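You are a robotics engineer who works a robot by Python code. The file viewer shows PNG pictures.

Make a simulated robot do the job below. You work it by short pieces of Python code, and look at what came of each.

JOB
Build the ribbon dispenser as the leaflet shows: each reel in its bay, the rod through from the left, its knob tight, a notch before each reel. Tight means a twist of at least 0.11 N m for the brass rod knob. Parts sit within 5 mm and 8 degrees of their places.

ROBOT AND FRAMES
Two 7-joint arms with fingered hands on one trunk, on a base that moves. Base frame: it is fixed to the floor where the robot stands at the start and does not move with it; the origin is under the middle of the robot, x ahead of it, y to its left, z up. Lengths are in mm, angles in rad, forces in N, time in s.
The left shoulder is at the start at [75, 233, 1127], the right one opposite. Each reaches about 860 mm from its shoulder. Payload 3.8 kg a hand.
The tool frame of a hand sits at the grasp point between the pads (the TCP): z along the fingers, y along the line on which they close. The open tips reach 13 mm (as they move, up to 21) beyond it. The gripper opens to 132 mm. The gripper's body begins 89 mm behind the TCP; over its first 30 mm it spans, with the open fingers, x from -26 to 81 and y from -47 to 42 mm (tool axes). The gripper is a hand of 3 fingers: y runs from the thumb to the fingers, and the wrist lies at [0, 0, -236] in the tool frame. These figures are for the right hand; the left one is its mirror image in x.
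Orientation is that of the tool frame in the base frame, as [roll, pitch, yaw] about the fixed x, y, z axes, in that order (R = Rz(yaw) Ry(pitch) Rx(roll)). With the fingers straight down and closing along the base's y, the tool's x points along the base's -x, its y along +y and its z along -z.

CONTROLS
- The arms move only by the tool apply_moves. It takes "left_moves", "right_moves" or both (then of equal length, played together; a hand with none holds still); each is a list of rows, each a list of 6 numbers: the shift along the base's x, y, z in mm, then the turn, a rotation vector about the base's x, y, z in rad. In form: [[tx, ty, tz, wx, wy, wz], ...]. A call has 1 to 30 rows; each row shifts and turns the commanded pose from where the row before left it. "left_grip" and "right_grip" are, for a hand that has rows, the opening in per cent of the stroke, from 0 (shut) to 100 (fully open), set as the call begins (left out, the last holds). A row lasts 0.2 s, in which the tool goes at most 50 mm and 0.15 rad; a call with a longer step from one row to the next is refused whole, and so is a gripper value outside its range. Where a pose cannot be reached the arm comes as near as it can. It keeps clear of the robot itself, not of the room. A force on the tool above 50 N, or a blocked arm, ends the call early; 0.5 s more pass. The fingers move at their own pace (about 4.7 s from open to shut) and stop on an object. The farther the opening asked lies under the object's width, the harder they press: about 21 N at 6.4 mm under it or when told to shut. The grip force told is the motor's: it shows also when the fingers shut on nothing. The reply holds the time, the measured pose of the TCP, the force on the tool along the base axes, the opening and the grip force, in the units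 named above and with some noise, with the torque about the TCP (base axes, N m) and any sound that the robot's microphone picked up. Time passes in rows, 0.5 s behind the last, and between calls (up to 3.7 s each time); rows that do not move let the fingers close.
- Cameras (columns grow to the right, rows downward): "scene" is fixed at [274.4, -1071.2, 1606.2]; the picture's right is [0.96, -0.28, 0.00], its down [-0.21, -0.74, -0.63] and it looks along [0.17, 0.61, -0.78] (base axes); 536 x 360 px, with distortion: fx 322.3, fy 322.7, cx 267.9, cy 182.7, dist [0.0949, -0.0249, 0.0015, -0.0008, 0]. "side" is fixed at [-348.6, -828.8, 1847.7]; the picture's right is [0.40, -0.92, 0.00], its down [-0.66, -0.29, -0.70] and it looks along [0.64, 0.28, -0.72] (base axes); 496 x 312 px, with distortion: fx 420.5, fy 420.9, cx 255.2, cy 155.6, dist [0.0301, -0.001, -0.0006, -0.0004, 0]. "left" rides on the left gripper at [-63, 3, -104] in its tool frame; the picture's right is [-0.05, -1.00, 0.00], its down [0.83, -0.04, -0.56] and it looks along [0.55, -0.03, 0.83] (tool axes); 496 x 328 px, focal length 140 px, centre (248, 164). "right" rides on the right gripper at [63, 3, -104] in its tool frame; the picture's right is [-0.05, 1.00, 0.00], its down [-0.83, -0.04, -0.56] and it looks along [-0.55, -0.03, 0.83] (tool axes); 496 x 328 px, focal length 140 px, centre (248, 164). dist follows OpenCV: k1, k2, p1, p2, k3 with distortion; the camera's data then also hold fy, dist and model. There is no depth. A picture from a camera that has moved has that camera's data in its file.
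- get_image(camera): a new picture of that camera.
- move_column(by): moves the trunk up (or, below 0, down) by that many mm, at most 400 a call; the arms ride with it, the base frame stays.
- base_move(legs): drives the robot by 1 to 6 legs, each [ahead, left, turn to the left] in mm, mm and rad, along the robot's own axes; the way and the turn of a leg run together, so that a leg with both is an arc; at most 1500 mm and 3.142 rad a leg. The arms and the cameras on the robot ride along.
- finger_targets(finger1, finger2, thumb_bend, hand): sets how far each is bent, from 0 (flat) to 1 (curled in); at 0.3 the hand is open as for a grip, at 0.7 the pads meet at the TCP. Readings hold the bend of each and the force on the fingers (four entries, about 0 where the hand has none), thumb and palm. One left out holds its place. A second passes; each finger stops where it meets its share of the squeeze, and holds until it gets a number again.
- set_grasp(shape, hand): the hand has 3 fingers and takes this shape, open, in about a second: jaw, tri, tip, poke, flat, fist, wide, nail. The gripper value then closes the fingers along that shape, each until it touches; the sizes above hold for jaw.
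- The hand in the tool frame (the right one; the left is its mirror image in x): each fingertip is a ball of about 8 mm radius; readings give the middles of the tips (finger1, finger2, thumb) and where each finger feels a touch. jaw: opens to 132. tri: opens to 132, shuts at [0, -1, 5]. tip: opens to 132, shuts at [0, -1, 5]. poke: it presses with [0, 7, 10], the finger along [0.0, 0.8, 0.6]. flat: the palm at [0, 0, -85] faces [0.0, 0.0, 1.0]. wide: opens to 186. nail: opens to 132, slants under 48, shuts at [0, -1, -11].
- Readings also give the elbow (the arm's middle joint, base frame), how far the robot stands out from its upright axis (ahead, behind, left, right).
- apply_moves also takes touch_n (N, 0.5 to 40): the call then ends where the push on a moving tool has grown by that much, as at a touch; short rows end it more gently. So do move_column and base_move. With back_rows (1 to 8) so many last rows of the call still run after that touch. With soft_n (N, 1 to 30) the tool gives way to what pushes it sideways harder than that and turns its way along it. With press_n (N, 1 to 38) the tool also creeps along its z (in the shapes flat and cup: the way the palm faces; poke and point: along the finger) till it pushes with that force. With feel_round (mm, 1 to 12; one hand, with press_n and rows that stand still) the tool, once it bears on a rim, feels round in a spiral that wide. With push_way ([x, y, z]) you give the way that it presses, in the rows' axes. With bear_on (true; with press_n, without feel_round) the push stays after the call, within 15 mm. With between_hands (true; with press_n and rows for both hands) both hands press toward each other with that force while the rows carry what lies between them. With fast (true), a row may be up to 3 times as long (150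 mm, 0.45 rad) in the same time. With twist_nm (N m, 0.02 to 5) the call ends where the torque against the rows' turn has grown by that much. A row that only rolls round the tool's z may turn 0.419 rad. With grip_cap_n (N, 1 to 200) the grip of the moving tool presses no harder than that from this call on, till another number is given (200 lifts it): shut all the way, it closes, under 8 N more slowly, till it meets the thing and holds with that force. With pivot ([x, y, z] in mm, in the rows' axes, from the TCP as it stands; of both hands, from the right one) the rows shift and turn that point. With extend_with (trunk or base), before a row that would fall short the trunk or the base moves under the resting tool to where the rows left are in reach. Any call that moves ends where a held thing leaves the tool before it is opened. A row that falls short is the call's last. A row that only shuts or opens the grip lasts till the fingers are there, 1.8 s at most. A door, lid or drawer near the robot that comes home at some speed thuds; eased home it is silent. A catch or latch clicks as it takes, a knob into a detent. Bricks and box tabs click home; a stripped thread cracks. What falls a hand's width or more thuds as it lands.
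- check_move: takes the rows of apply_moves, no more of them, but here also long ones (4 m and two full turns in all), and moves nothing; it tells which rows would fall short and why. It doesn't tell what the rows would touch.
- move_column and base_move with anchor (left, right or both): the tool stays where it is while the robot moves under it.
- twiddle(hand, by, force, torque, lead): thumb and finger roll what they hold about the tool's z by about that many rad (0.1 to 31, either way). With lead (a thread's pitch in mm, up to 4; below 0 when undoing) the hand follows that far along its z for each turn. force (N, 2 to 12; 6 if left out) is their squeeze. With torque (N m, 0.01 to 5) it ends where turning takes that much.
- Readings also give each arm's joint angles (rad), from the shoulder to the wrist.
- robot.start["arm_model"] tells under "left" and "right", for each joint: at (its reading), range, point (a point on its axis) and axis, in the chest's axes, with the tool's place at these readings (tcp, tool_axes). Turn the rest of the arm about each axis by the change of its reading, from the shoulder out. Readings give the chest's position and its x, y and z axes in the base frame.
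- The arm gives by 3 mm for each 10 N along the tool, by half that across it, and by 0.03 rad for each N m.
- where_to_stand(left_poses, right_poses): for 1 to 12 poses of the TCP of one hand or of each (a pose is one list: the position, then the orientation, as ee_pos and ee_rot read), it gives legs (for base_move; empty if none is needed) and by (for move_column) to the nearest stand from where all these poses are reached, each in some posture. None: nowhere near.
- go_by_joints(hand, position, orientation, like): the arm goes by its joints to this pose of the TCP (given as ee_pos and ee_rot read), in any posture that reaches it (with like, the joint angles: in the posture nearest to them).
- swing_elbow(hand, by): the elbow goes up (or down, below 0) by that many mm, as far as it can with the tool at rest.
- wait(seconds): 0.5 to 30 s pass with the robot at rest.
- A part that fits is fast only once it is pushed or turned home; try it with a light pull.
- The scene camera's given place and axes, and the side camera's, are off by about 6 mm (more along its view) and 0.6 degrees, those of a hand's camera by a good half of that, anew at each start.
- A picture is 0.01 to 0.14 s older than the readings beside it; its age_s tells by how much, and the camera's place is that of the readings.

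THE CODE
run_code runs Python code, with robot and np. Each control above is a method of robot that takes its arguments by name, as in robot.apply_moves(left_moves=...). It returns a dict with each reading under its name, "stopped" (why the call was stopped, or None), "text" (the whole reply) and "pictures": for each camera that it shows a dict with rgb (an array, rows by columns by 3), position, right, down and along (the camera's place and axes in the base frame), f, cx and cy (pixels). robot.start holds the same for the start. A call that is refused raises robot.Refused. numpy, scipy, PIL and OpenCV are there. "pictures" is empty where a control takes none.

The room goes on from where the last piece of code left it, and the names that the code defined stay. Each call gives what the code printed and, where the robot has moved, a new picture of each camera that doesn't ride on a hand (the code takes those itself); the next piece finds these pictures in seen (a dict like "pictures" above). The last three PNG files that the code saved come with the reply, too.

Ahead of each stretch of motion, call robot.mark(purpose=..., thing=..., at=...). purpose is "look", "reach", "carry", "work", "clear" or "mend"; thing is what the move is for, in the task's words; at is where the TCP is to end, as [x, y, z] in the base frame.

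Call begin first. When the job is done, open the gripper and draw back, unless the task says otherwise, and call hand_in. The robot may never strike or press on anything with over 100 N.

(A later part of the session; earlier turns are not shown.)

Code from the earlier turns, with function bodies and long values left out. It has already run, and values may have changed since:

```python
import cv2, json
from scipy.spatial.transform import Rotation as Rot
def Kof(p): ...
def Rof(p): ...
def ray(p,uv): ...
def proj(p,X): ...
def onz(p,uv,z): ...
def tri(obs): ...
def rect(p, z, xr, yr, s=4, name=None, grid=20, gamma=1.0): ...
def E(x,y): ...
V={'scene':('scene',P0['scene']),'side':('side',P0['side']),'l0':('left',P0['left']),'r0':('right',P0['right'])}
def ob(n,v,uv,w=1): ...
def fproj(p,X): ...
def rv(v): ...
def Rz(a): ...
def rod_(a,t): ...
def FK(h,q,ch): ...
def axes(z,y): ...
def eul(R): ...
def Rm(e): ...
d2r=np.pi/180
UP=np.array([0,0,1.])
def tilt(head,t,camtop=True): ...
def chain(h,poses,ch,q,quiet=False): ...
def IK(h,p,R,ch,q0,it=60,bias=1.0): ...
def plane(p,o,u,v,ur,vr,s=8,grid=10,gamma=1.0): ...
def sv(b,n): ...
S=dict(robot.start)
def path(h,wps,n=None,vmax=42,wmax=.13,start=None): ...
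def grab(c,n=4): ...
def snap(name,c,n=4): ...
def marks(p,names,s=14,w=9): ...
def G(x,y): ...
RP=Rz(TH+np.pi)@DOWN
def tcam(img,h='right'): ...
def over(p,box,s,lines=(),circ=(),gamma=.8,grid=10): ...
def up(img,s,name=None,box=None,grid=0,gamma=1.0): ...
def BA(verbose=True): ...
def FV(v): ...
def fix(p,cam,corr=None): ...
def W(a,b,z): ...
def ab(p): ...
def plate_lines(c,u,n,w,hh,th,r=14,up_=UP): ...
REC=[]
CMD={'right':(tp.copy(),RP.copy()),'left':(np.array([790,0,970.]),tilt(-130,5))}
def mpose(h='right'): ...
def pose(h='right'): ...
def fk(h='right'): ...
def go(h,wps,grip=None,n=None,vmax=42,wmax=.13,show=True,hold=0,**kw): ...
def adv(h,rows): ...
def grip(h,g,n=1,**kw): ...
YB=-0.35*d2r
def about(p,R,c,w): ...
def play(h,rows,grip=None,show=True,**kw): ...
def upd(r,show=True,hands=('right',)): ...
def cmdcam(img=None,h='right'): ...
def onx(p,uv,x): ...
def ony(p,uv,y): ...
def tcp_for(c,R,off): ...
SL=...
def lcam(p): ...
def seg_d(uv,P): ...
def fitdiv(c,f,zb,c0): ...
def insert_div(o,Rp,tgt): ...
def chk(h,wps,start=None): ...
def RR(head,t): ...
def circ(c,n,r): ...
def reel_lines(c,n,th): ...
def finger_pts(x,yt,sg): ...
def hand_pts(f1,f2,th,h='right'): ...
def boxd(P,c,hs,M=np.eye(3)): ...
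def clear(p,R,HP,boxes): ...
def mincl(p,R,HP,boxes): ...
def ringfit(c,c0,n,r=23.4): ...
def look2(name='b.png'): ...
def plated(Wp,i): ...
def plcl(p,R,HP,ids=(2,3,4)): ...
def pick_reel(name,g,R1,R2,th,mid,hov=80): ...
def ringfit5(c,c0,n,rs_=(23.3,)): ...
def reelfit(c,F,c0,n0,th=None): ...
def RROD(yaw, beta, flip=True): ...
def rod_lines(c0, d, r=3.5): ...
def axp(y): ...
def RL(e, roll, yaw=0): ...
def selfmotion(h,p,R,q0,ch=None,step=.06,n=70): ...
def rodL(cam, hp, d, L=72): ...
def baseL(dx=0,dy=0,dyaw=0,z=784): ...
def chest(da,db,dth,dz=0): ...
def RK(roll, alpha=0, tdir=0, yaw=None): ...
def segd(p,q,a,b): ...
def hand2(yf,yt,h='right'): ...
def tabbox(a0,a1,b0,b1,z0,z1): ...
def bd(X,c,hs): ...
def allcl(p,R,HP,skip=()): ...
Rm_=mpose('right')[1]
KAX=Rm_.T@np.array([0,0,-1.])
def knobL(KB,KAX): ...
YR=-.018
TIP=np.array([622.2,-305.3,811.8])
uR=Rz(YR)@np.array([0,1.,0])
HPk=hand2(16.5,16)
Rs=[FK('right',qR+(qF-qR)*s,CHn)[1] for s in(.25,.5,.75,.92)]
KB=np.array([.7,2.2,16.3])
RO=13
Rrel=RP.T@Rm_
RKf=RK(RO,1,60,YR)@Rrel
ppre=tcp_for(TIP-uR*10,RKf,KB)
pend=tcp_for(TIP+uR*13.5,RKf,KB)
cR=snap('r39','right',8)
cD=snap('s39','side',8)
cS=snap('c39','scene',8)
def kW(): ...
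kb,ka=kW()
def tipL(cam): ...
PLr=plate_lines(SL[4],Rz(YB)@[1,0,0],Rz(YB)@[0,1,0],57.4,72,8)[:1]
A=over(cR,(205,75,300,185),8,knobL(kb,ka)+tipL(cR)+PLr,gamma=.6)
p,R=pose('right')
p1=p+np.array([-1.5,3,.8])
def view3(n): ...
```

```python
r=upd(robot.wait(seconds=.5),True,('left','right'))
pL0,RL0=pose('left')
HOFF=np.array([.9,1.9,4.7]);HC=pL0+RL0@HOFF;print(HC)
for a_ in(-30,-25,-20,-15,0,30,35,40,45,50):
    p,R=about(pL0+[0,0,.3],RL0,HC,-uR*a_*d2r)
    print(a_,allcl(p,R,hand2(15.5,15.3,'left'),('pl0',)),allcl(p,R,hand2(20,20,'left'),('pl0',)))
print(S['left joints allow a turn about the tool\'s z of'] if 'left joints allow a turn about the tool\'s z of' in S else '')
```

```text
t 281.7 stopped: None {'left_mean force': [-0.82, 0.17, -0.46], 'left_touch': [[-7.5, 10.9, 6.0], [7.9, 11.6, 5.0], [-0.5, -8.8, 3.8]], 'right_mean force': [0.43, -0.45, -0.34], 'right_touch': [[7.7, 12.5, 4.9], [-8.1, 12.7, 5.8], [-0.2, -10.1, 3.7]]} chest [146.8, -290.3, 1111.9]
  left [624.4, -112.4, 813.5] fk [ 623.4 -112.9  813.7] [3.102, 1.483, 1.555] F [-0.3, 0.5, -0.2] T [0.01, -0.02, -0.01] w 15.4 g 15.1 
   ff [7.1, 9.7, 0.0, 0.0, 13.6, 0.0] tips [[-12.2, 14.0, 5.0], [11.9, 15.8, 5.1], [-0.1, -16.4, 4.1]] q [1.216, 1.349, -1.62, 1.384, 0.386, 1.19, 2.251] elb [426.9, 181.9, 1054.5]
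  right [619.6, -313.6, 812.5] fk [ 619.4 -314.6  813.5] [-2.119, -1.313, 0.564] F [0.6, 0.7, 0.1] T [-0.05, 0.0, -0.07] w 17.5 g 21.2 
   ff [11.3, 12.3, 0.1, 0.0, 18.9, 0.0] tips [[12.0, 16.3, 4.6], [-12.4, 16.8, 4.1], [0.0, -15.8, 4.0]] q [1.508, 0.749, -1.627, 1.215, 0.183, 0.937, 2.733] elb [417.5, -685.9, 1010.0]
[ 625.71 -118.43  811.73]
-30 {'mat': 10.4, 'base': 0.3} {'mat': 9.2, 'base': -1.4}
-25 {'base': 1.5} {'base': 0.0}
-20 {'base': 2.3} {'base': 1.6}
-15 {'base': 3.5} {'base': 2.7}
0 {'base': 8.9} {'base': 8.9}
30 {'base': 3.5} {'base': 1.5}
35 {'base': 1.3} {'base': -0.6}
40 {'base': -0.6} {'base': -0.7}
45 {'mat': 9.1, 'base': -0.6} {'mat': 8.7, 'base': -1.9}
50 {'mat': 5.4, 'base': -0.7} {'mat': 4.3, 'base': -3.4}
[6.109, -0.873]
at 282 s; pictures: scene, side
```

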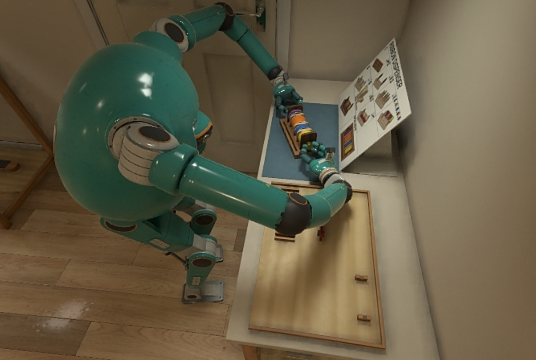

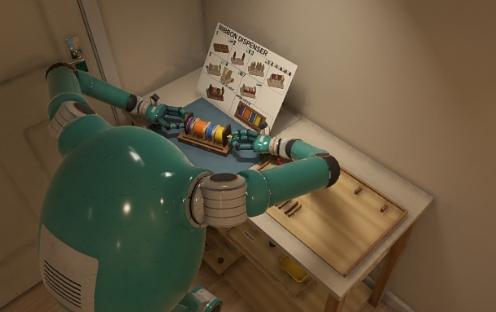

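```python
def arc(h,c,axis,ang,n,shift=np.zeros(3)):
    p,R=pose(h);v=np.minimum(1,np.minimum(np.arange(n)+.8,n-np.arange(n)-.2)/1.6);v=v/v.sum();rows=[];c=np.array(c,float)
    for f in v:
        w=np.array(axis)*ang*f;p2,R2=about(p,R,c,w);p2=p2+shift*f;c=c+shift*f
        rows.append(np.r_[p2-p,w].tolist());p,R=p2,R2
    return rows
def brief(r):
    ex=[k+str(v) for k,v in r.items() if k not in robot.start and not any(s in k for s in('touch','mean force','joints allow','stopped'))]
    print('t',r['time'],r['stopped'],ex)
    for h in('left','right'):
        print('  ',h[0],'y %.1f/%.1f'%(S[h+'_ee_pos'][1],fk(h)[0][1]),'F',r.get(h+'_mean force',S[h+'_wrist_force']),'T',S[h+'_wrist_torque'],'w',S[h+'_width'],'ff',np.array(S[h+'_finger forces'])[[0,1,4]])
def play2(L,Rr,**kw):
    a={}
    if L is not None: a['left_moves']=L
    if Rr is not None: a['right_moves']=Rr
    st={h:pose(h) for h in('left','right')}
    r=upd(robot.apply_moves(**a,**kw),False)
    for h,rr in(('left',L),('right',Rr)):
        if rr is None: continue
        if not r['stopped']: adv(h,rr);continue
        pm=(fk(h)[0]+mpose(h)[0])/2;Rmm=mpose(h)[1];best=None;p,R=st[h]
        for w in rr:
            for k in range(20):
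                p=p+np.array(w[:3])/20;R=rv(np.array(w[3:])/20)@R
                c=.1*np.sum((p-pm)**2)+np.sum((200*Rot.from_matrix(R@Rmm.T).as_rotvec())**2)
                if best is None or c<best[0]: best=(c,p,R)
        CMD[h]=best[1:]
    brief(r);return r
Z=[[0]*6]
robot.mark(purpose='work',thing='brass rod knob (screw it onto the rod)',at=(pose('right')[0]+uR*6).round().tolist())
L=Z*2+arc('left',HC,-uR,30*d2r,6)+Z*3
Rr=[list(uR*.9)+[0,0,0]]*2+Z*9
r=play2(L,Rr,twist_nm=.1)
view3(41)
```

```text
t 284.0 None []
   l y -111.1/-111.6 F [-0.61, 3.57, -0.72] T [0.0, 0.02, -0.02] w 15.3 ff [10.3 13.5 19.7]
   r y -312.6/-312.9 F [0.28, -2.79, -0.75] T [0.0, -0.02, -0.09] w 17.5 ff [11.4 13.  19.1]
at 284 s; pictures: scene, side, a.png
```

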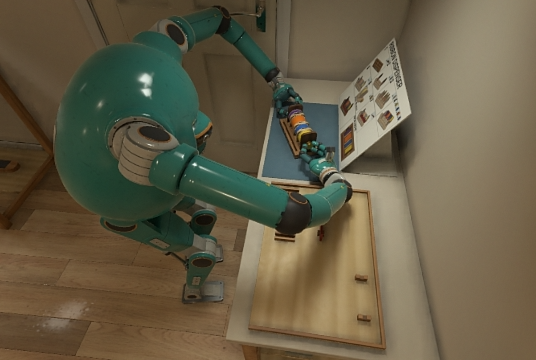

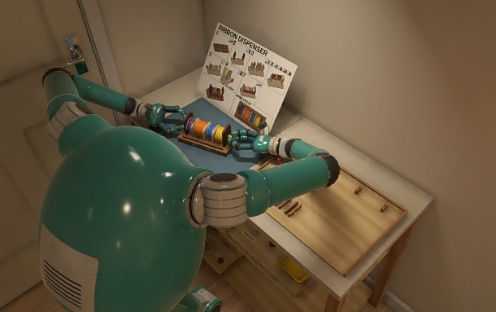

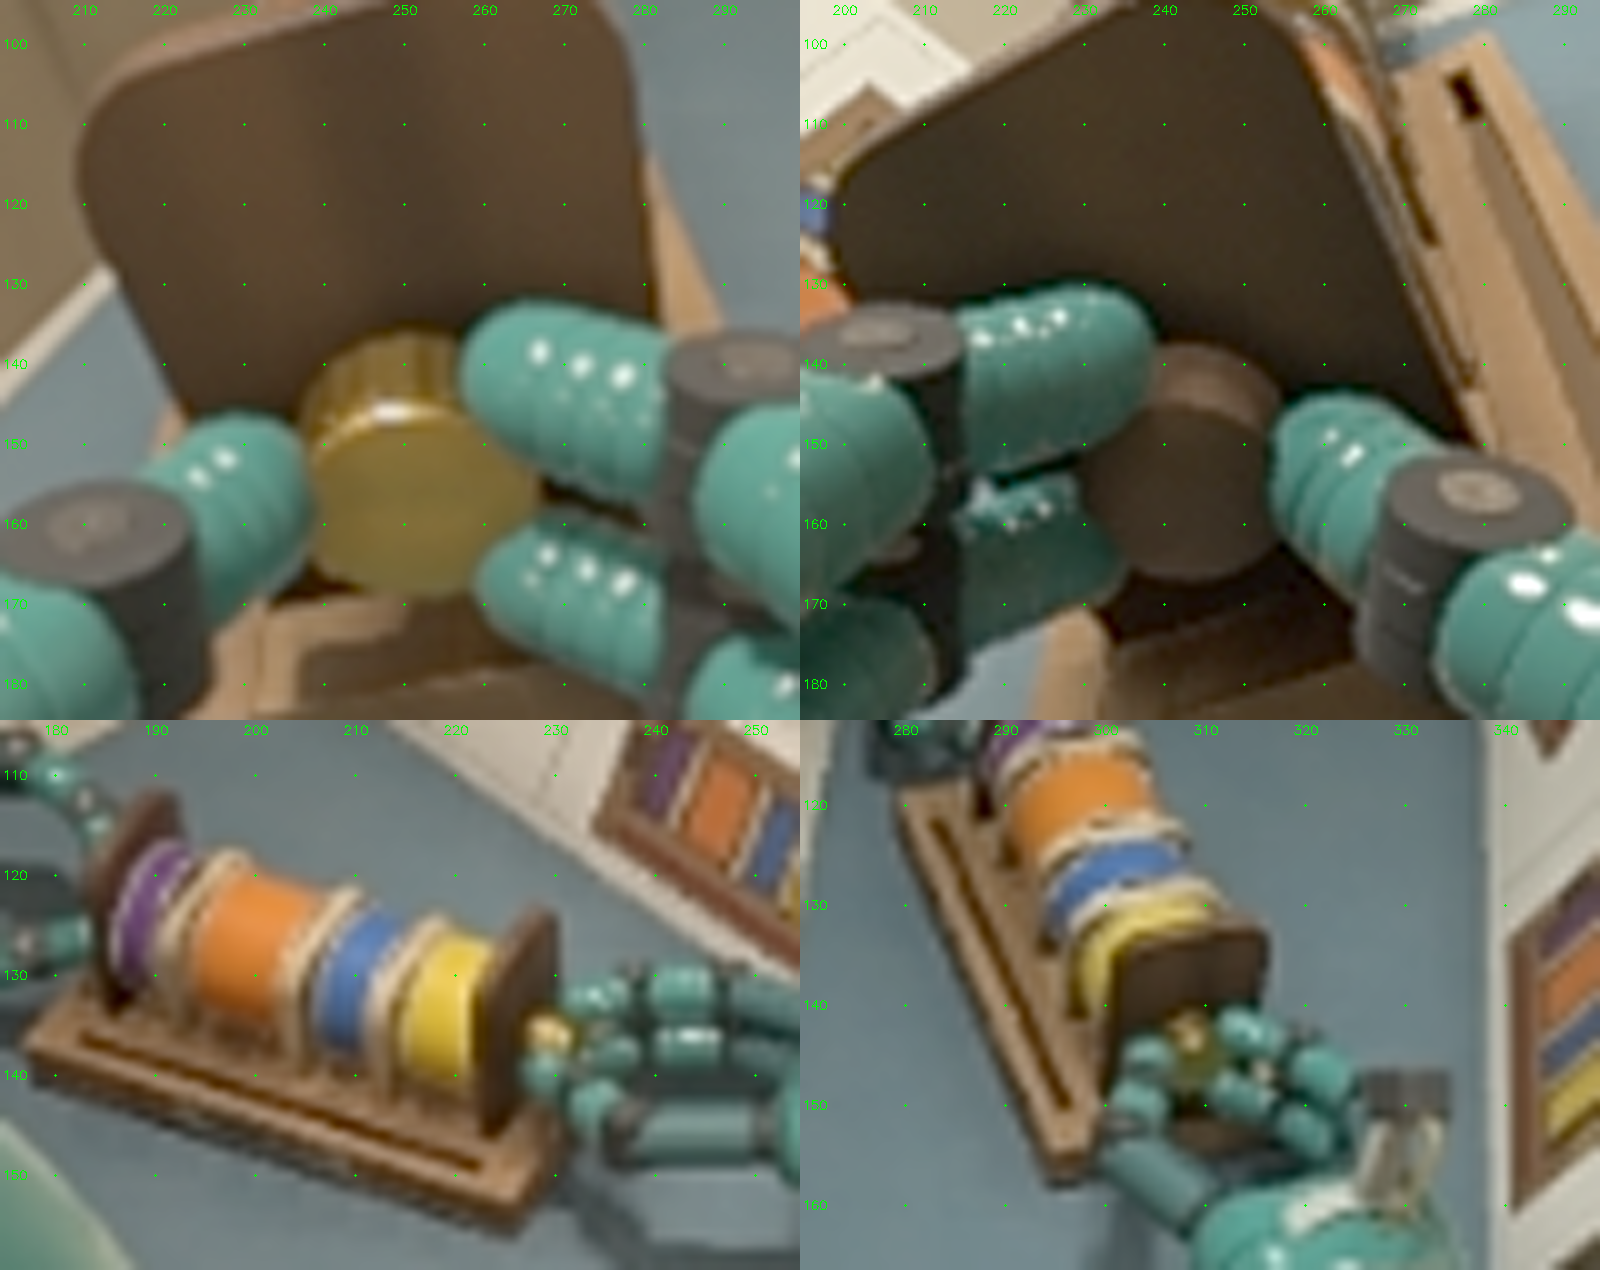

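```python
Rr=[list(-uR*1.1)+[0,0,0]]*3+Z*4
r=play2(None,Rr)
print(S['left_mean force'],S['right_mean force'])
```

```text
t 285.5 None []
   l y -113.8/-112.8 F [-0.58, -0.83, -0.19] T [-0.05, 0.05, -0.03] w 14.9 ff [ 8.  10.1 13.6]
   r y -316.8/-315.9 F [0.1, 1.17, -0.7] T [-0.02, -0.03, -0.05] w 17.5 ff [11.1 12.2 18.8]
[-0.58, -0.83, -0.19] [0.1, 1.17, -0.7]
at 286 s; pictures: scene, side
```

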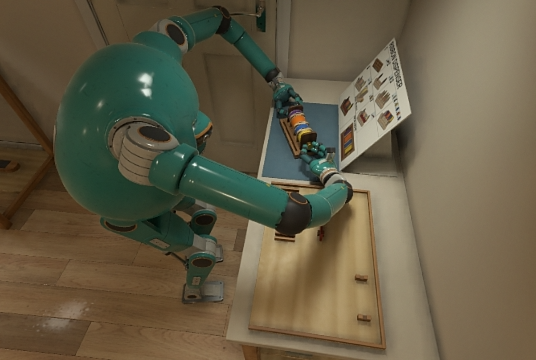

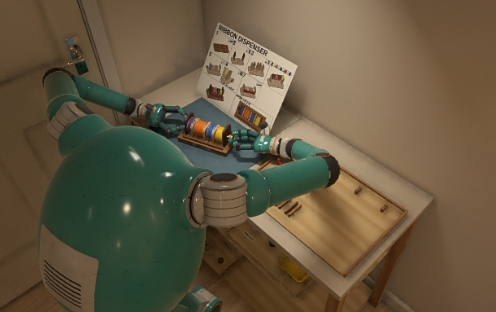

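```python
ST={'ang':30.,'turned':30.,'follow':1.4}
A0,A1=-18.,30.
def stroke(tw=.09):
    L=Z*2+arc('left',HC,-uR,(A0-ST['ang'])*d2r,7)
    Rr=[list(uR*ST['follow']/2)+[0,0,0]]*2+Z*7
    r=play2(L,Rr,left_grip=19)
    if r['stopped']: return r
    ST['ang']=A0
    r=play2(Z,None,left_grip=0)
    R0=pose('left')[1]
    r=play2(arc('left',HC,-uR,(A1-A0)*d2r,7)+Z*2,None,twist_nm=tw)
    da=Rot.from_matrix(pose('left')[1]@R0.T).as_rotvec()@-uR/d2r
    ST['ang']+=da;ST['turned']+=da
    ten=(S.get('right_mean force')[1]-S.get('left_mean force')[1])/2
    print('turned %.0f tension %.2f'%(ST['turned'],ten),'right cmd y %.1f'%pose('right')[0][1])
    ST['follow']=float(np.clip(.2+ten*.3,-.5,.9))
    return r
def headpic(): return up(grab('left',3)['rgb'],7,None,(215,125,275,180),10,gamma=.55)
ims=[headpic()]
for i in range(2):
    r=stroke();ims.append(headpic())
    if r['stopped']: break
sv(np.hstack(ims),'b.png');view3(42)
```

```text
t 288.6 None []
   l y -113.1/-112.8 F [0.2, -0.3, 0.2] T [-0.01, -0.02, -0.07] w 23.0 ff [0.  0.  0.1]
   r y -315.2/-314.4 F [-0.1, 0.0, -1.7] T [-0.03, 0.01, -0.04] w 17.5 ff [10.7 11.9 18.2]
t 290.1 None []
   l y -113.6/-113.0 F [-0.33, 0.24, 0.68] T [0.01, -0.02, 0.03] w 15.8 ff [ 8.3  9.5 15.8]
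   r y -314.9/-313.9 F [0.22, 0.25, -0.98] T [-0.02, 0.03, -0.05] w 17.5 ff [10.7 12.5 18.3]
t 292.1 None []
   l y -113.9/-113.3 F [-0.63, -0.49, 4.62] T [-0.05, 0.0, -0.01] w 15.9 ff [11.  13.2 18.7]
   r y -314.7/-313.9 F [-0.24, 2.0, -0.97] T [-0.01, 0.01, -0.02] w 17.5 ff [11.8 12.2 18.8]
turned 78 tension 1.25 right cmd y -314.1
t 295.4 None []
   l y -113.0/-112.5 F [0.2, -0.4, 0.4] T [-0.01, -0.01, 0.0] w 23.8 ff [0.6 0.1 0.7]
   r y -314.8/-313.9 F [0.5, -0.2, 0.3] T [0.0, 0.0, -0.05] w 17.5 ff [12.2 13.2 19.5]
t 296.7 None []
   l y -113.3/-112.5 F [0.05, -0.21, 0.29] T [-0.03, -0.02, -0.01] w 20.1 ff [ 4.7  6.9 10. ]
   r y -314.0/-314.7 F [0.56, 0.4, 0.12] T [-0.02, 0.05, -0.11] w 17.5 ff [12.  13.1 19.5]
t 298.7 None []
   l y -111.4/-112.9 F [0.03, 0.23, 0.56] T [0.02, 0.04, -0.04] w 19.9 ff [ 5.4  8.2 10.6]
   r y -314.1/-314.0 F [0.14, 0.22, 0.48] T [-0.05, -0.02, -0.03] w 17.5 ff [12.6 13.1 20. ]
turned 126 tension -0.01 right cmd y -313.5
at 299 s; pictures: scene, side, b.png, a.png
```

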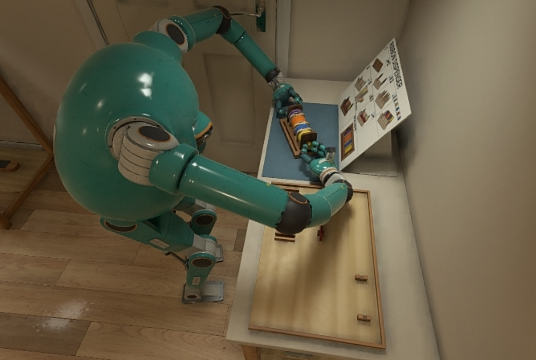

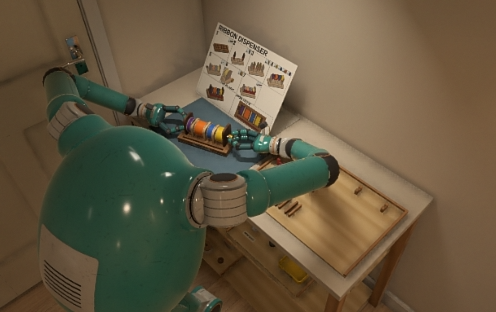

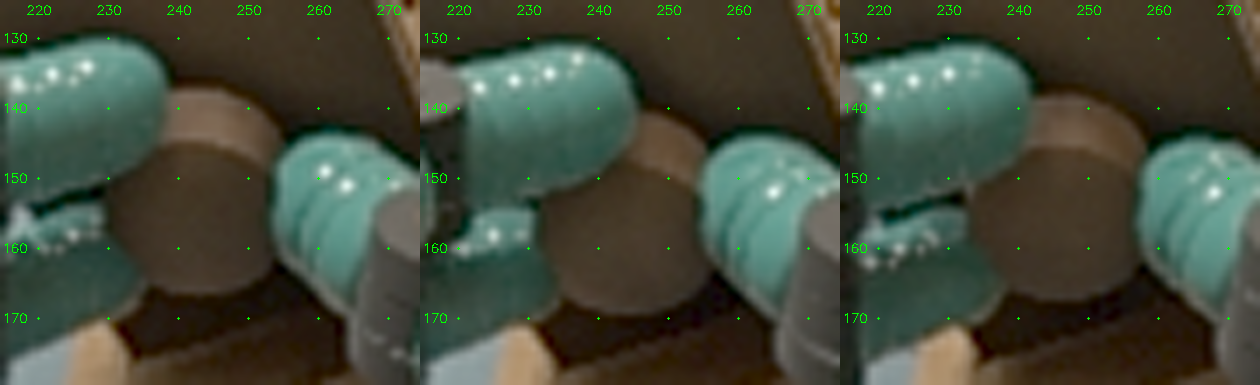

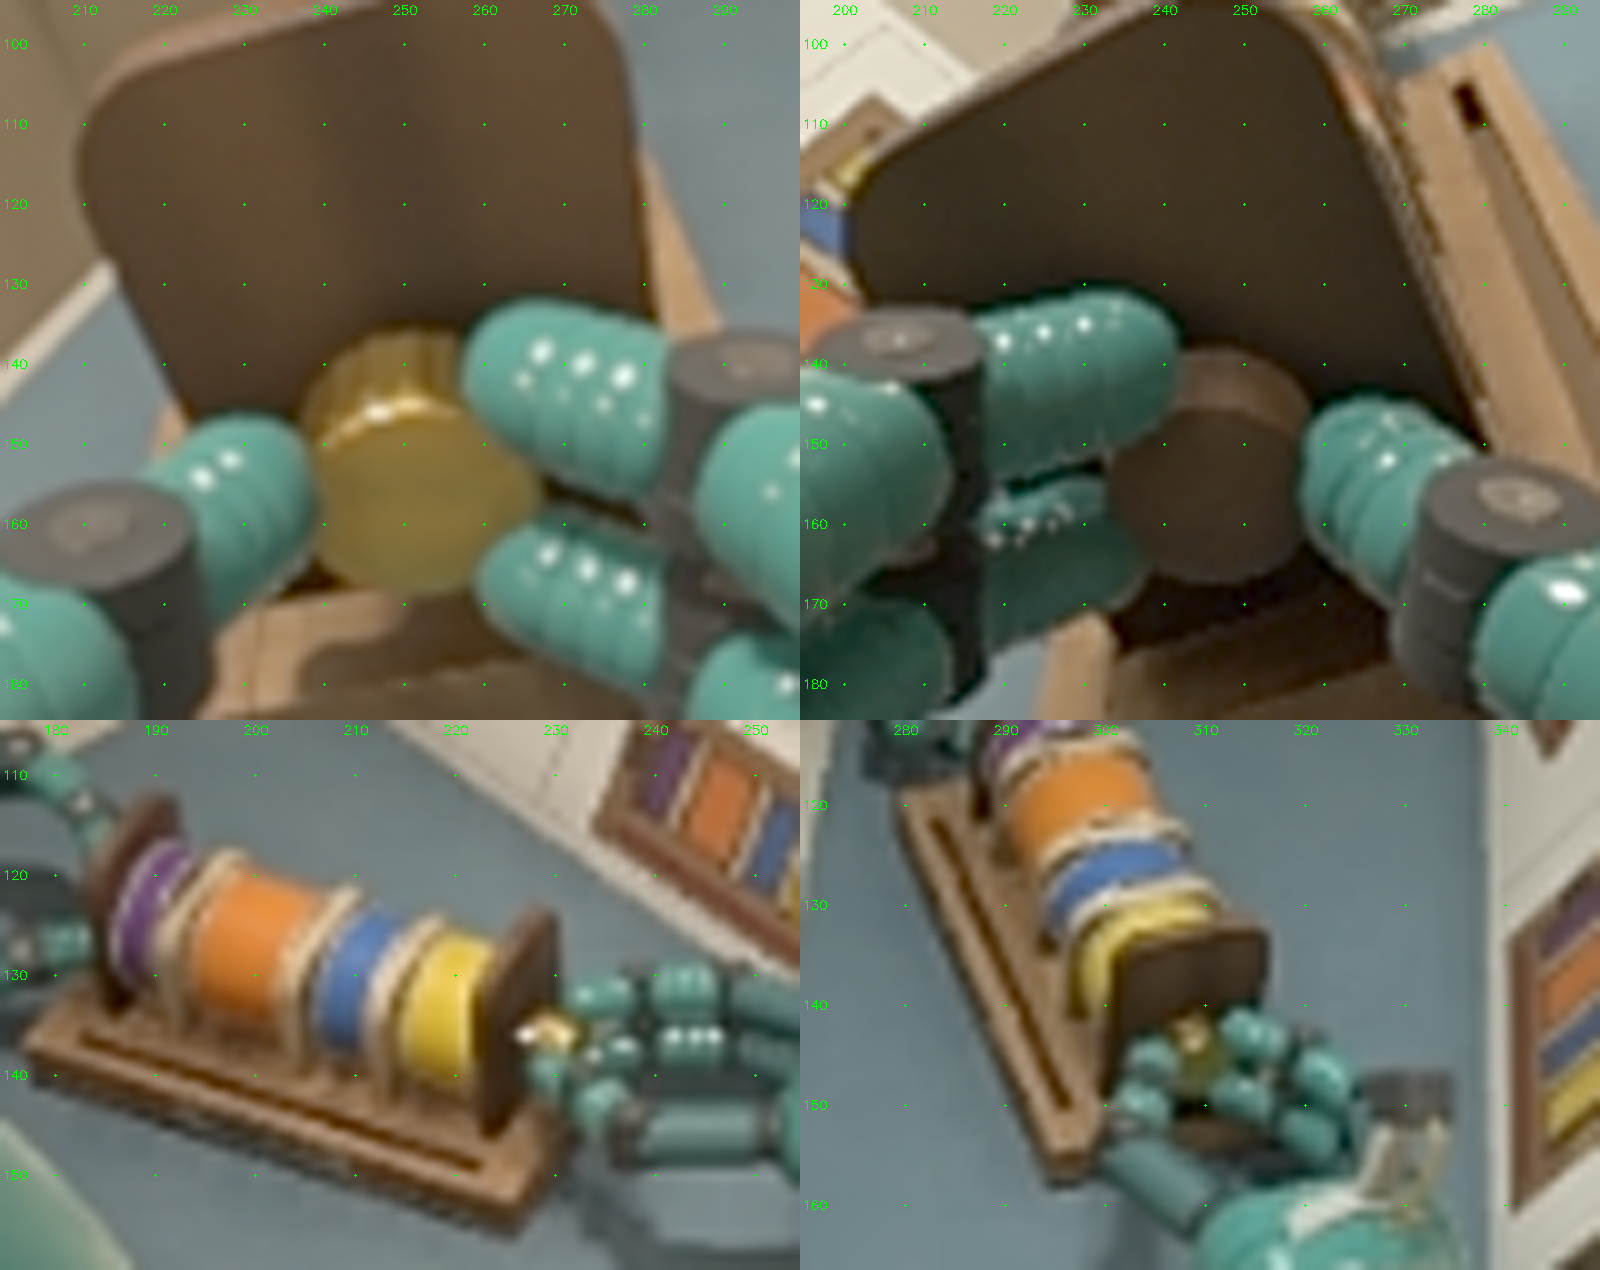

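```python
for r in REC[-9:]:
    print(r['time'],r['left_ee_pos'],r['left_fingertips'],r.get('left_touch'),r['left_grasp_force'],r['left_bend'])
    print('      ',r['right_fingertips'],r.get('right_touch'),r['right_grasp_force'])
A=up(V['l41'][1]['rgb'],6,None,(185,80,315,200),10,gamma=.55);Bq=up(V['l42'][1]['rgb'],6,None,(185,80,315,200),10,gamma=.55)
sv(np.hstack([A,Bq]),'a.png')
```

```text
281.7 [624.4, -112.4, 813.5] [[-12.2, 14.0, 5.0], [11.9, 15.8, 5.1], [-0.1, -16.4, 4.1]] [[-7.5, 10.9, 6.0], [7.9, 11.6, 5.0], [-0.5, -8.8, 3.8]] 15.1 [0.67, 0.65, 0.65]
       [[12.0, 16.3, 4.6], [-12.4, 16.8, 4.1], [0.0, -15.8, 4.0]] [[7.7, 12.5, 4.9], [-8.1, 12.7, 5.8], [-0.2, -10.1, 3.7]] 21.2
284.0 [624.0, -111.1, 812.1] [[-12.2, 14.0, 5.0], [11.9, 15.8, 5.1], [-0.3, -15.4, 4.5]] [[-7.7, 10.2, 5.2], [8.8, 11.3, 4.9], [-0.5, -8.8, 3.6]] 21.5 [0.67, 0.65, 0.65]
       [[12.0, 16.3, 4.6], [-12.4, 16.8, 4.1], [0.0, -15.8, 4.0]] [[7.8, 12.4, 6.1], [-9.2, 12.6, 4.9], [0.5, -9.9, 4.0]] 21.1
285.5 [624.8, -113.8, 811.9] [[-12.2, 14.0, 5.0], [11.9, 15.8, 5.1], [0.0, -15.5, 4.7]] [[-7.0, 10.2, 5.2], [8.6, 12.0, 5.4], [-0.1, -8.7, 4.7]] 14.9 [0.67, 0.65, 0.65]
       [[12.0, 16.3, 4.6], [-12.4, 16.8, 4.1], [0.0, -15.8, 4.0]] [[8.0, 12.0, 4.5], [-8.4, 13.2, 5.4], [0.0, -10.0, 4.3]] 20.9
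288.6 [625.4, -113.1, 814.9] [[-11.8, 19.4, 4.2], [11.6, 20.9, 6.4], [0.7, -21.6, 4.2]] None 0.1 [0.63, 0.62, 0.63]
       [[12.0, 16.3, 4.6], [-12.4, 16.8, 4.1], [0.0, -15.8, 4.0]] [[8.4, 11.4, 5.0], [-9.3, 12.9, 2.9], [-1.0, -10.2, 3.8]] 21.1
290.1 [625.2, -113.6, 815.7] [[-12.6, 9.1, 4.2], [11.2, 16.4, 4.6], [-0.6, -16.6, 4.1]] [[-6.8, 5.2, 2.9], [8.9, 11.1, 4.2], [1.2, -11.2, 4.2]] 20.5 [0.7, 0.65, 0.64]
       [[12.0, 16.3, 4.6], [-12.4, 16.8, 4.1], [0.0, -15.8, 4.0]] [[7.7, 12.8, 4.9], [-9.3, 12.0, 5.0], [0.1, -10.0, 3.8]] 20.6
292.1 [624.1, -113.9, 813.8] [[-12.6, 9.1, 4.2], [11.2, 16.4, 4.6], [-0.5, -16.0, 2.7]] [[-6.7, 6.4, 4.3], [9.1, 11.5, 4.0], [0.4, -11.2, 4.6]] 21.1 [0.7, 0.65, 0.64]
       [[12.0, 16.3, 4.6], [-12.0, 17.4, 4.8], [0.2, -16.5, 2.7]] [[8.4, 12.1, 5.2], [-9.2, 13.2, 4.8], [0.8, -10.1, 3.9]] 21.2
295.4 [624.6, -113.0, 815.1] [[-12.7, 13.3, 3.6], [12.1, 19.3, 5.2], [0.2, -19.9, 3.3]] [[-6.7, 9.3, 3.8], None, [0.9, -11.4, 3.1]] 0.1 [0.68, 0.63, 0.62]
       [[12.0, 16.3, 4.6], [-12.2, 17.1, 3.4], [0.2, -16.5, 2.7]] [[8.2, 11.7, 4.6], [-8.7, 12.8, 5.3], [-0.3, -11.0, 4.3]] 20.9
296.7 [624.4, -113.3, 814.9] [[-12.6, 11.6, 3.1], [11.9, 14.2, 3.5], [0.4, -19.5, 2.6]] [[-7.0, 8.5, 4.1], [7.9, 10.3, 3.7], [-0.8, -11.3, 2.5]] 15.0 [0.69, 0.67, 0.63]
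       [[12.0, 16.3, 4.6], [-11.9, 17.1, 4.6], [0.2, -16.5, 2.7]] [[7.3, 12.3, 4.8], [-8.7, 12.9, 5.8], [0.4, -9.9, 4.3]] 21.4
298.7 [623.8, -111.4, 813.3] [[-12.6, 11.6, 3.1], [12.1, 13.9, 4.8], [0.4, -19.5, 2.6]] [[-7.0, 8.0, 4.4], [8.1, 9.1, 4.7], [0.4, -12.3, 3.6]] 14.6 [0.69, 0.67, 0.63]
       [[12.0, 16.3, 4.6], [-11.9, 17.1, 4.6], [0.2, -16.5, 2.7]] [[8.3, 11.4, 4.8], [-9.0, 13.4, 4.3], [-0.1, -10.1, 4.2]] 20.8
at 299 s; pictures: a.png
```

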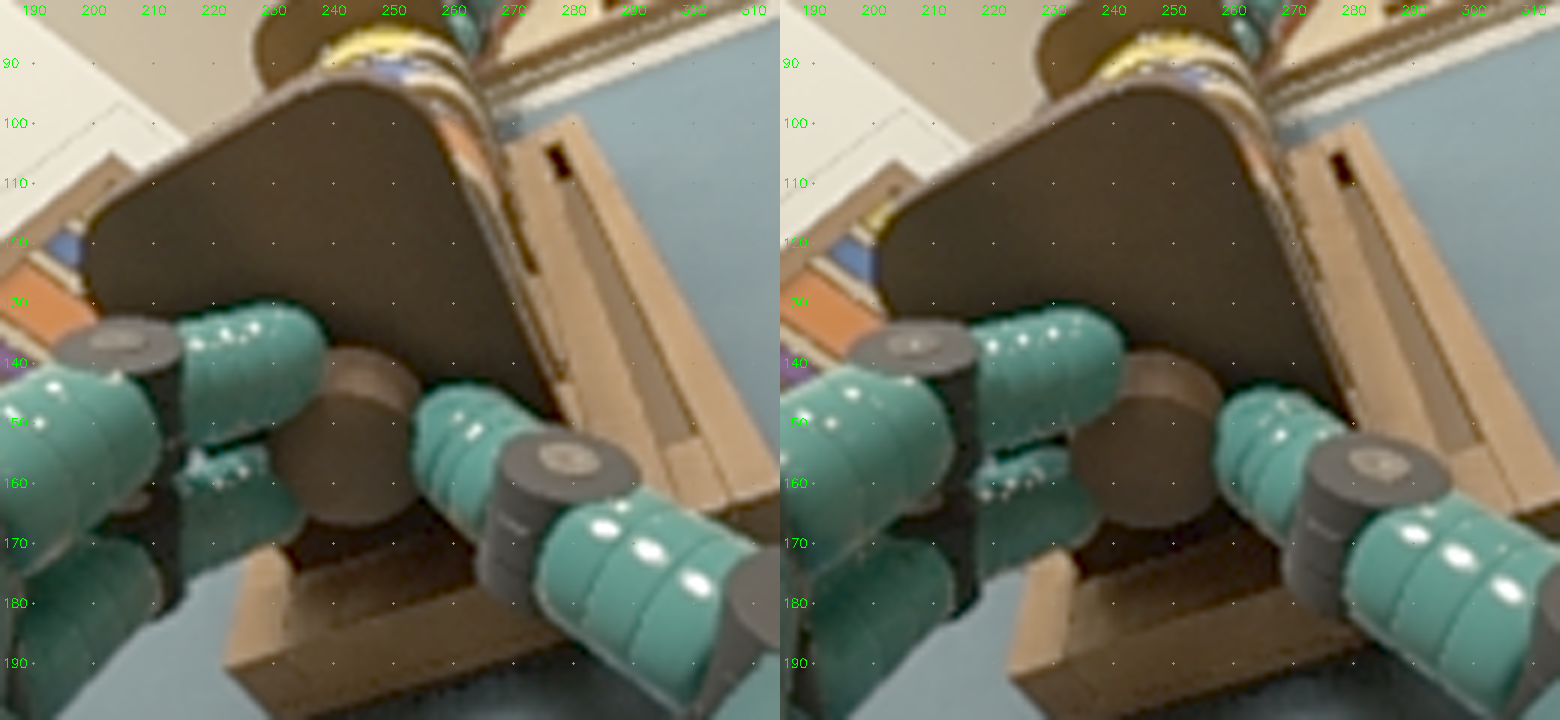

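```python
A0,A1=-20.,28.
HOFF=np.array([.5,1.2,4.5]);ST['shift']=np.array([-.7,0,-.6])
def stroke(tw=.09,verbose=False):
    p,R=pose('left');c=p+R@HOFF
    L=Z+arc('left',c,-uR,(A0-ST['ang'])*d2r,7,ST['shift']);ST['shift']=np.zeros(3)
    Rr=[list(uR*ST['follow']/2)+[0,0,0]]*2+Z*6
    r=play2(L,Rr,left_grip=21)
    if r['stopped']: return r
    ST['ang']=A0
    p,R0=pose('left');c=p+R0@HOFF
    r=play2(Z*3+arc('left',c,-uR,(A1-A0)*d2r,7)+Z*2,None,twist_nm=tw,left_grip=0)
    da=Rot.from_matrix(pose('left')[1]@R0.T).as_rotvec()@-uR/d2r
    ST['ang']+=da;ST['turned']+=da
    ten=(S.get('right_mean force')[1]-S.get('left_mean force')[1])/2
    print('== turned %.0f tension %.2f'%(ST['turned'],ten),'right cmd y %.1f'%pose('right')[0][1],'c',c,S['left_fingertips'],S['left_grasp_force'])
    ST['follow']=float(np.clip(.2+ten*.3,-.5,.9))
    return r
ims=[]
for i in range(4):
    r=stroke();ims.append(headpic())
    if r['stopped'] or S['right_grasp_force']<12 or abs(S['left_mean force'][2])>5: break
sv(np.hstack(ims),'b.png');view3(43)
```

```text
t 301.4 None []
   l y -111.6/-112.3 F [0.9, 0.1, 0.5] T [-0.01, 0.01, 0.01] w 27.8 ff [0.  0.1 0. ]
   r y -314.1/-313.8 F [1.0, -0.5, 0.1] T [0.01, 0.0, -0.07] w 17.5 ff [12.3 13.4 19.9]
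t 304.7 None []
   l y -113.4/-113.1 F [-0.52, -0.89, 0.34] T [-0.03, 0.02, 0.02] w 14.5 ff [10.6 12.3 19.6]
   r y -313.8/-313.9 F [-0.92, 0.6, 0.57] T [0.01, 0.0, -0.05] w 17.5 ff [12.4 11.8 19.4]
== turned 174 tension 0.74 right cmd y -313.3 c [ 624.19 -118.28  811.14] [[-11.8, 12.8, 4.7], [12.0, 14.7, 4.5], [-0.3, -15.7, 3.4]] 21.2
t 307.6 None []
   l y -114.0/-112.8 F [0.3, 0.9, 0.4] T [-0.02, -0.03, 0.03] w 27.6 ff [0.  0.2 0. ]
   r y -314.1/-313.9 F [0.7, 0.3, 0.7] T [-0.01, 0.02, -0.05] w 17.5 ff [12.3 13.3 19.6]
t 311.0 None []
   l y -112.8/-112.6 F [-1.38, -0.41, 3.88] T [-0.01, 0.01, -0.02] w 16.0 ff [11.4 12.1 18.3]
   r y -314.8/-312.9 F [0.1, 1.17, 0.39] T [0.02, 0.01, 0.0] w 17.5 ff [12.5 11.9 19.1]
== turned 222 tension 0.79 right cmd y -312.9 c [ 624.19 -118.28  811.14] [[-11.9, 10.5, 5.4], [12.6, 14.6, 5.0], [0.0, -17.1, 2.4]] 20.7
t 313.8 None []
   l y -113.9/-113.3 F [-0.9, 0.3, -1.3] T [-0.03, -0.01, -0.02] w 26.7 ff [0.  0.  0.3]
   r y -315.3/-313.9 F [0.1, 0.0, -0.4] T [-0.01, 0.03, -0.05] w 17.5 ff [12.6 13.4 19.5]
t 317.2 None []
   l y -112.6/-113.0 F [-1.11, -0.06, 2.74] T [-0.03, 0.05, 0.0] w 16.5 ff [ 9.4 11.3 18.3]
   r y -314.7/-312.5 F [-0.44, 1.43, 0.52] T [-0.05, -0.01, -0.06] w 17.6 ff [12.2 12.5 18.9]
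== turned 270 tension 0.74 right cmd y -312.5 c [ 624.19 -118.28  811.14] [[-12.3, 12.7, 3.9], [12.3, 14.5, 4.6], [-0.1, -17.5, 2.2]] 21.3
t 320.0 None []
   l y -112.5/-112.9 F [-0.4, 0.3, 0.0] T [0.0, 0.06, -0.02] w 28.0 ff [0.1 0.  0.2]
   r y -314.1/-312.1 F [0.1, 0.1, -0.7] T [0.0, 0.0, -0.03] w 17.6 ff [12.1 13.5 19.3]
t 323.6 None []
   l y -114.1/-113.1 F [-0.9, -0.97, 4.57] T [-0.03, 0.05, 0.04] w 17.6 ff [11.2 12.5 17.5]
   r y -313.7/-312.1 F [0.21, 1.14, 0.18] T [-0.03, 0.01, 0.02] w 17.3 ff [11.9 11.6 18.1]
== turned 318 tension 1.05 right cmd y -312.0 c [ 624.19 -118.28  811.14] [[-11.9, 9.7, 3.8], [12.0, 13.9, 5.5], [-0.1, -17.4, 2.8]] 20.9
at 324 s; pictures: scene, side, b.png, a.png
```

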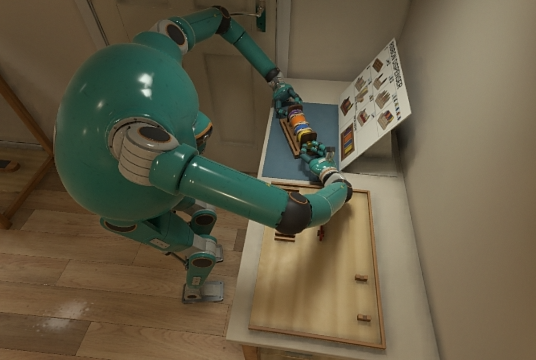

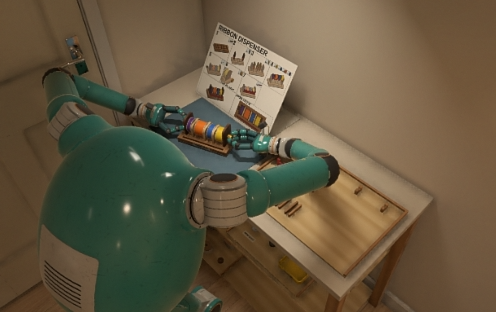

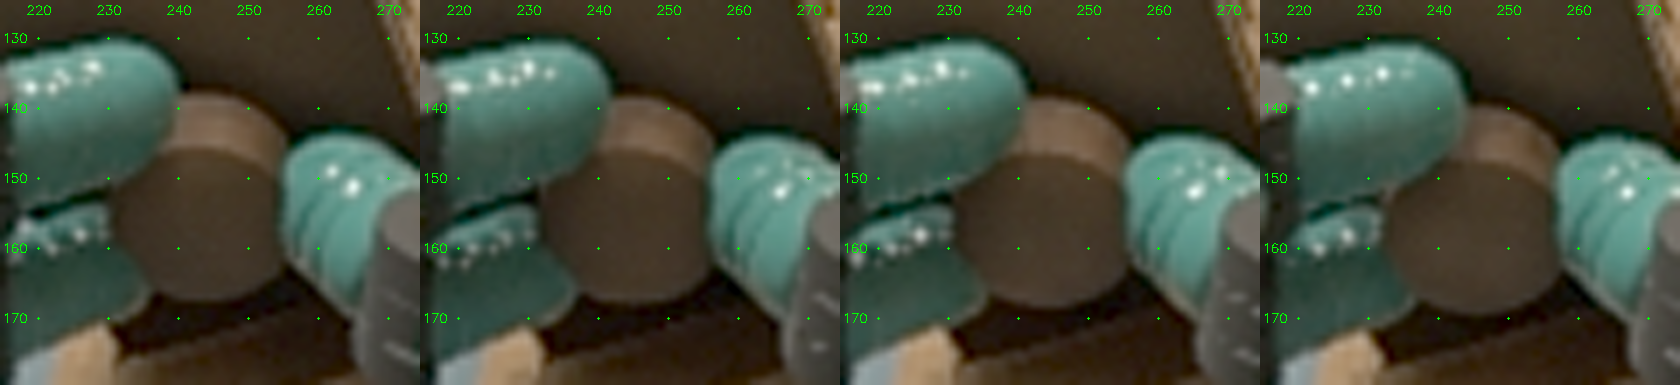

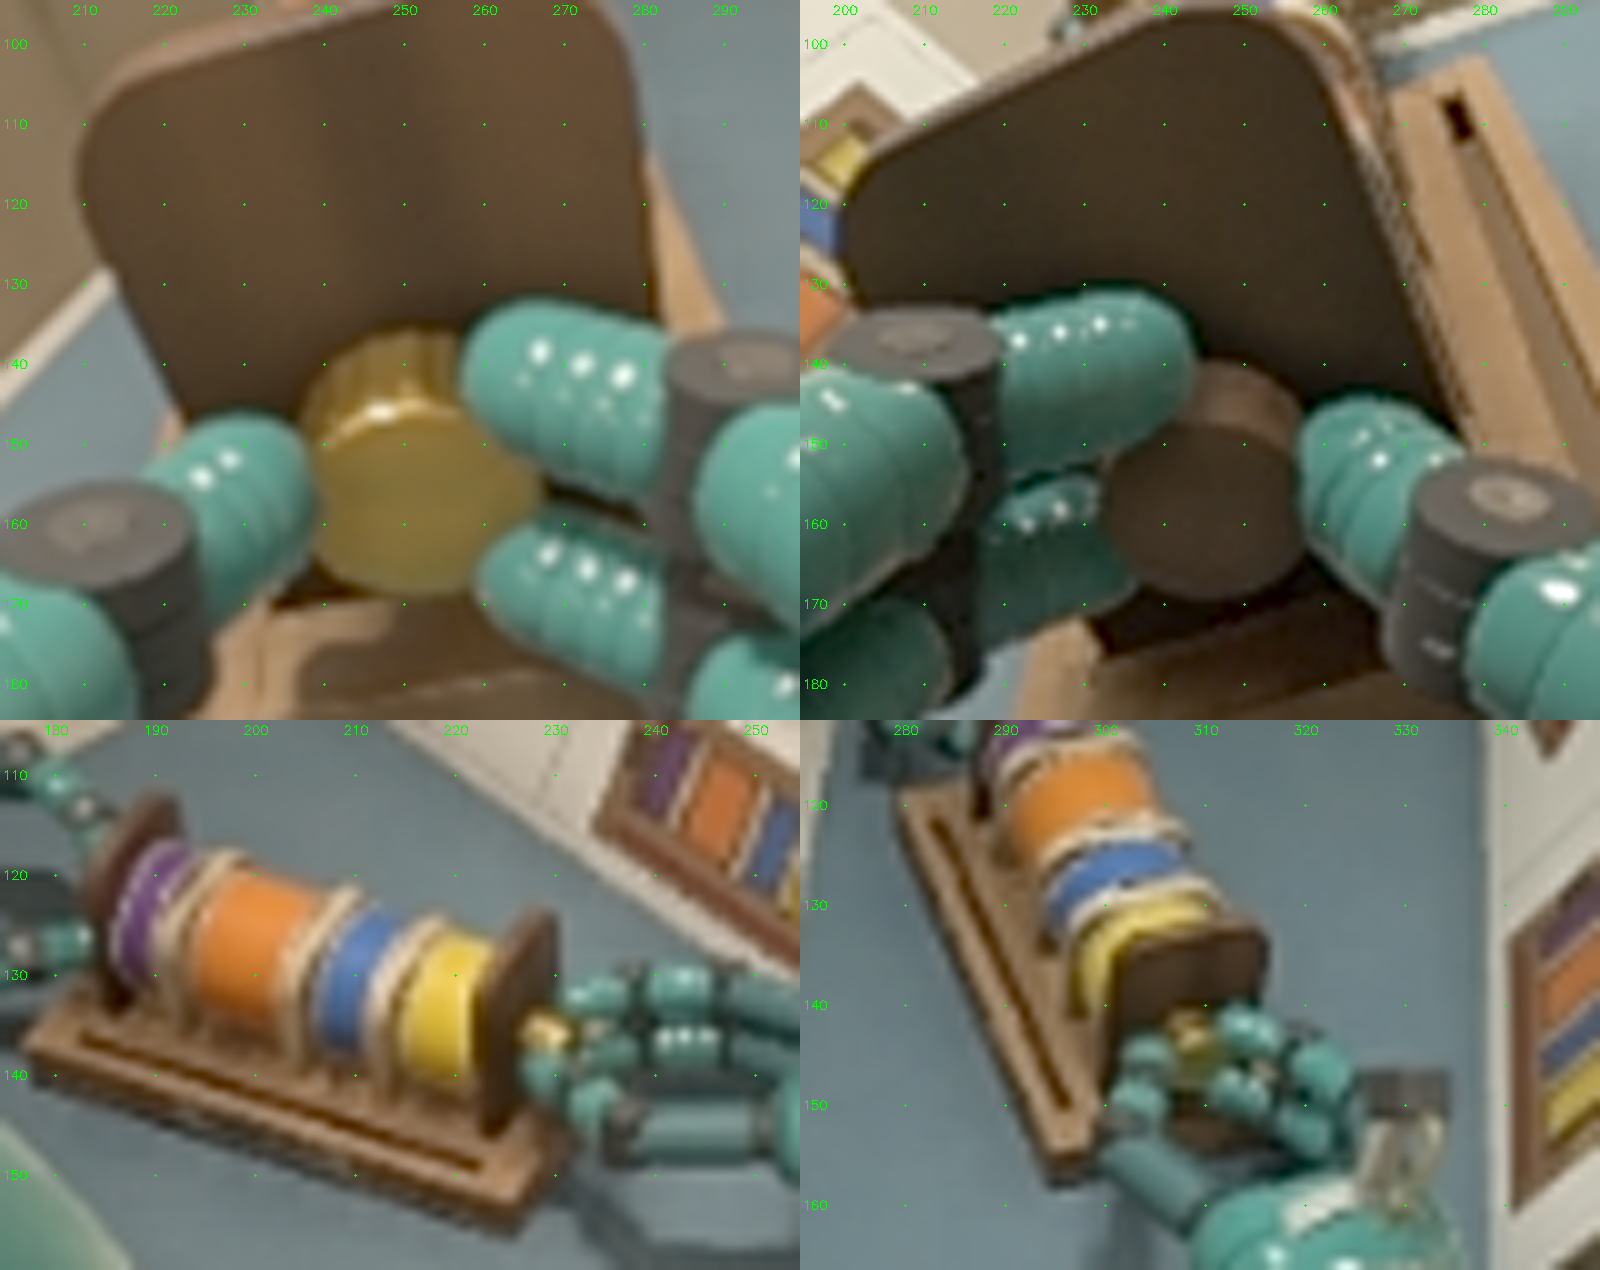

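```python
def edges(img):
    f=cv2.resize(img.astype(np.float32),None,fx=10,fy=10,interpolation=cv2.INTER_CUBIC)
    g=f[...,1]-f[...,0];px=lambda v:(v+.5)/10-.5
    def ext(r0,r1,c0,c1,th,right):
        m=g[r0*10:r1*10,c0*10:c1*10]>th;c=np.where(m.any(0))[0];return px(c0*10+(c.max() if right else c.min()))
    f1=ext(134,144,225,250,5,True);f2=ext(161,170,222,245,0,True);th=ext(148,158,248,270,5,False)
    lum=f.sum(2);cx=int((th-12.7)*10)
    col=lum[:,cx-25:cx+25].mean(1);d=np.gradient(cv2.GaussianBlur(col[:,None],(1,15),4)[:,0])
    bot=px(1620+d[1620:1730].argmin());top=px(1330+d[1330:1420].argmax());mid=px(1420+d[1420:1520].argmin())
    return np.round([f1,f2,th,top,mid,bot],2)
tl=tcam(V['l41'][1]['rgb'],'left')
print('px per mm x',fproj(tl,np.array([2,2,0.]))-fproj(tl,np.array([1,2,0.])),'z',fproj(tl,np.array([1,2,1.]))-fproj(tl,np.array([1,2,0.])),'y',fproj(tl,np.array([1,3,0.]))-fproj(tl,np.array([1,2,0.])))
e0=edges(V['l41'][1]['rgb'])
def headz(img):
    e=edges(img);d=e-e0
    dy1=-d[0]/1.22;dy2=-d[1]/1.1;dx=(dy2-dy1)/2*13/12
    drow=(d[3]+d[4]+d[5])/3
    return e,round(dx,2),round(-(drow-dx*1.0)/.6,2)
for k in('l34','l40','l41','l42','l43'): print(k,headz(V[k][1]['rgb']),'cam y',V[k][1]['position'][1].round(1))
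def shift(a,b,box):
    A=cv2.resize(a[box[1]:box[3],box[0]:box[2]].astype(np.float32).mean(2),None,fx=4,fy=4,interpolation=cv2.INTER_CUBIC);Bq=cv2.resize(b[box[1]:box[3],box[0]:box[2]].astype(np.float32).mean(2),None,fx=4,fy=4,interpolation=cv2.INTER_CUBIC)
    M=np.eye(2,3,dtype=np.float32);cv2.findTransformECC(A,Bq,M,cv2.MOTION_TRANSLATION,(3,100,1e-6));return M[:,2]/4
c=FV('r40');Xb=np.array([622,-310,784.]);print(fproj(c,Xb),fproj(c,Xb-[0,1,0])-fproj(c,Xb))
for k in('r41','r42','r43'): print(k,shift(V['r40'][1]['rgb'],V[k][1]['rgb'],(228,183,262,200)),shift(V['r40'][1]['rgb'],V[k][1]['rgb'],(400,90,480,190)),V[k][1]['position'][1].round(1))
print(V['r40'][1]['position'][1])
```

```text
px per mm x [-0.04  0.97] z [ 0.03 -0.58] y [-1.13 -0.06]
l34 (array([238.05, 234.75, 253.95, 137.35, 144.55, 166.45]), np.float64(-0.29), np.float64(0.01)) cam y -17.0
l40 (array([239.65, 235.75, 253.15, 137.45, 144.65, 166.55]), np.float64(-0.07), np.float64(0.21)) cam y -16.0
l41 (array([239.15, 235.15, 252.45, 137.55, 145.15, 166.55]), np.float64(0.0), np.float64(-0.0)) cam y -14.9
l42 (array([242.25, 237.95, 256.15, 138.35, 145.55, 167.25]), np.float64(-0.0), np.float64(-1.06)) cam y -15.2
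l43 (array([244.25, 236.95, 256.15, 133.55, 147.35, 169.05]), np.float64(1.38), np.float64(1.91)) cam y -16.1
[257.37 177.67] [0.06 0.75]
r41 [-0.5   0.99] [1.82 2.15] -408.3
r42 [0.19 0.03] [-0.06  1.52] -408.6
r43 [-1.37  1.84] [2.88 3.41] -407.0
-408.40000000000003
at 324 s; pictures: none, as the robot has not moved
```

```python
r=play2(None,[list(-uR*1.0)+[0,0,0]]*3+Z*5)
view3(44)
print(headz(V['l44'][1]['rgb']))
```

```text
t 325.3 None []
   l y -114.5/-113.1 F [-0.45, -1.67, 4.08] T [-0.02, 0.06, 0.02] w 17.6 ff [10.7 12.6 17.6]
   r y -312.9/-313.1 F [0.0, 4.26, -0.93] T [-0.04, -0.04, 0.03] w 17.3 ff [11.7 11.6 17.2]
(array([244.35, 236.45, 256.05, 133.55, 147.35, 168.95]), np.float64(1.67), np.float64(2.45))
at 325 s; pictures: scene, side, a.png
```

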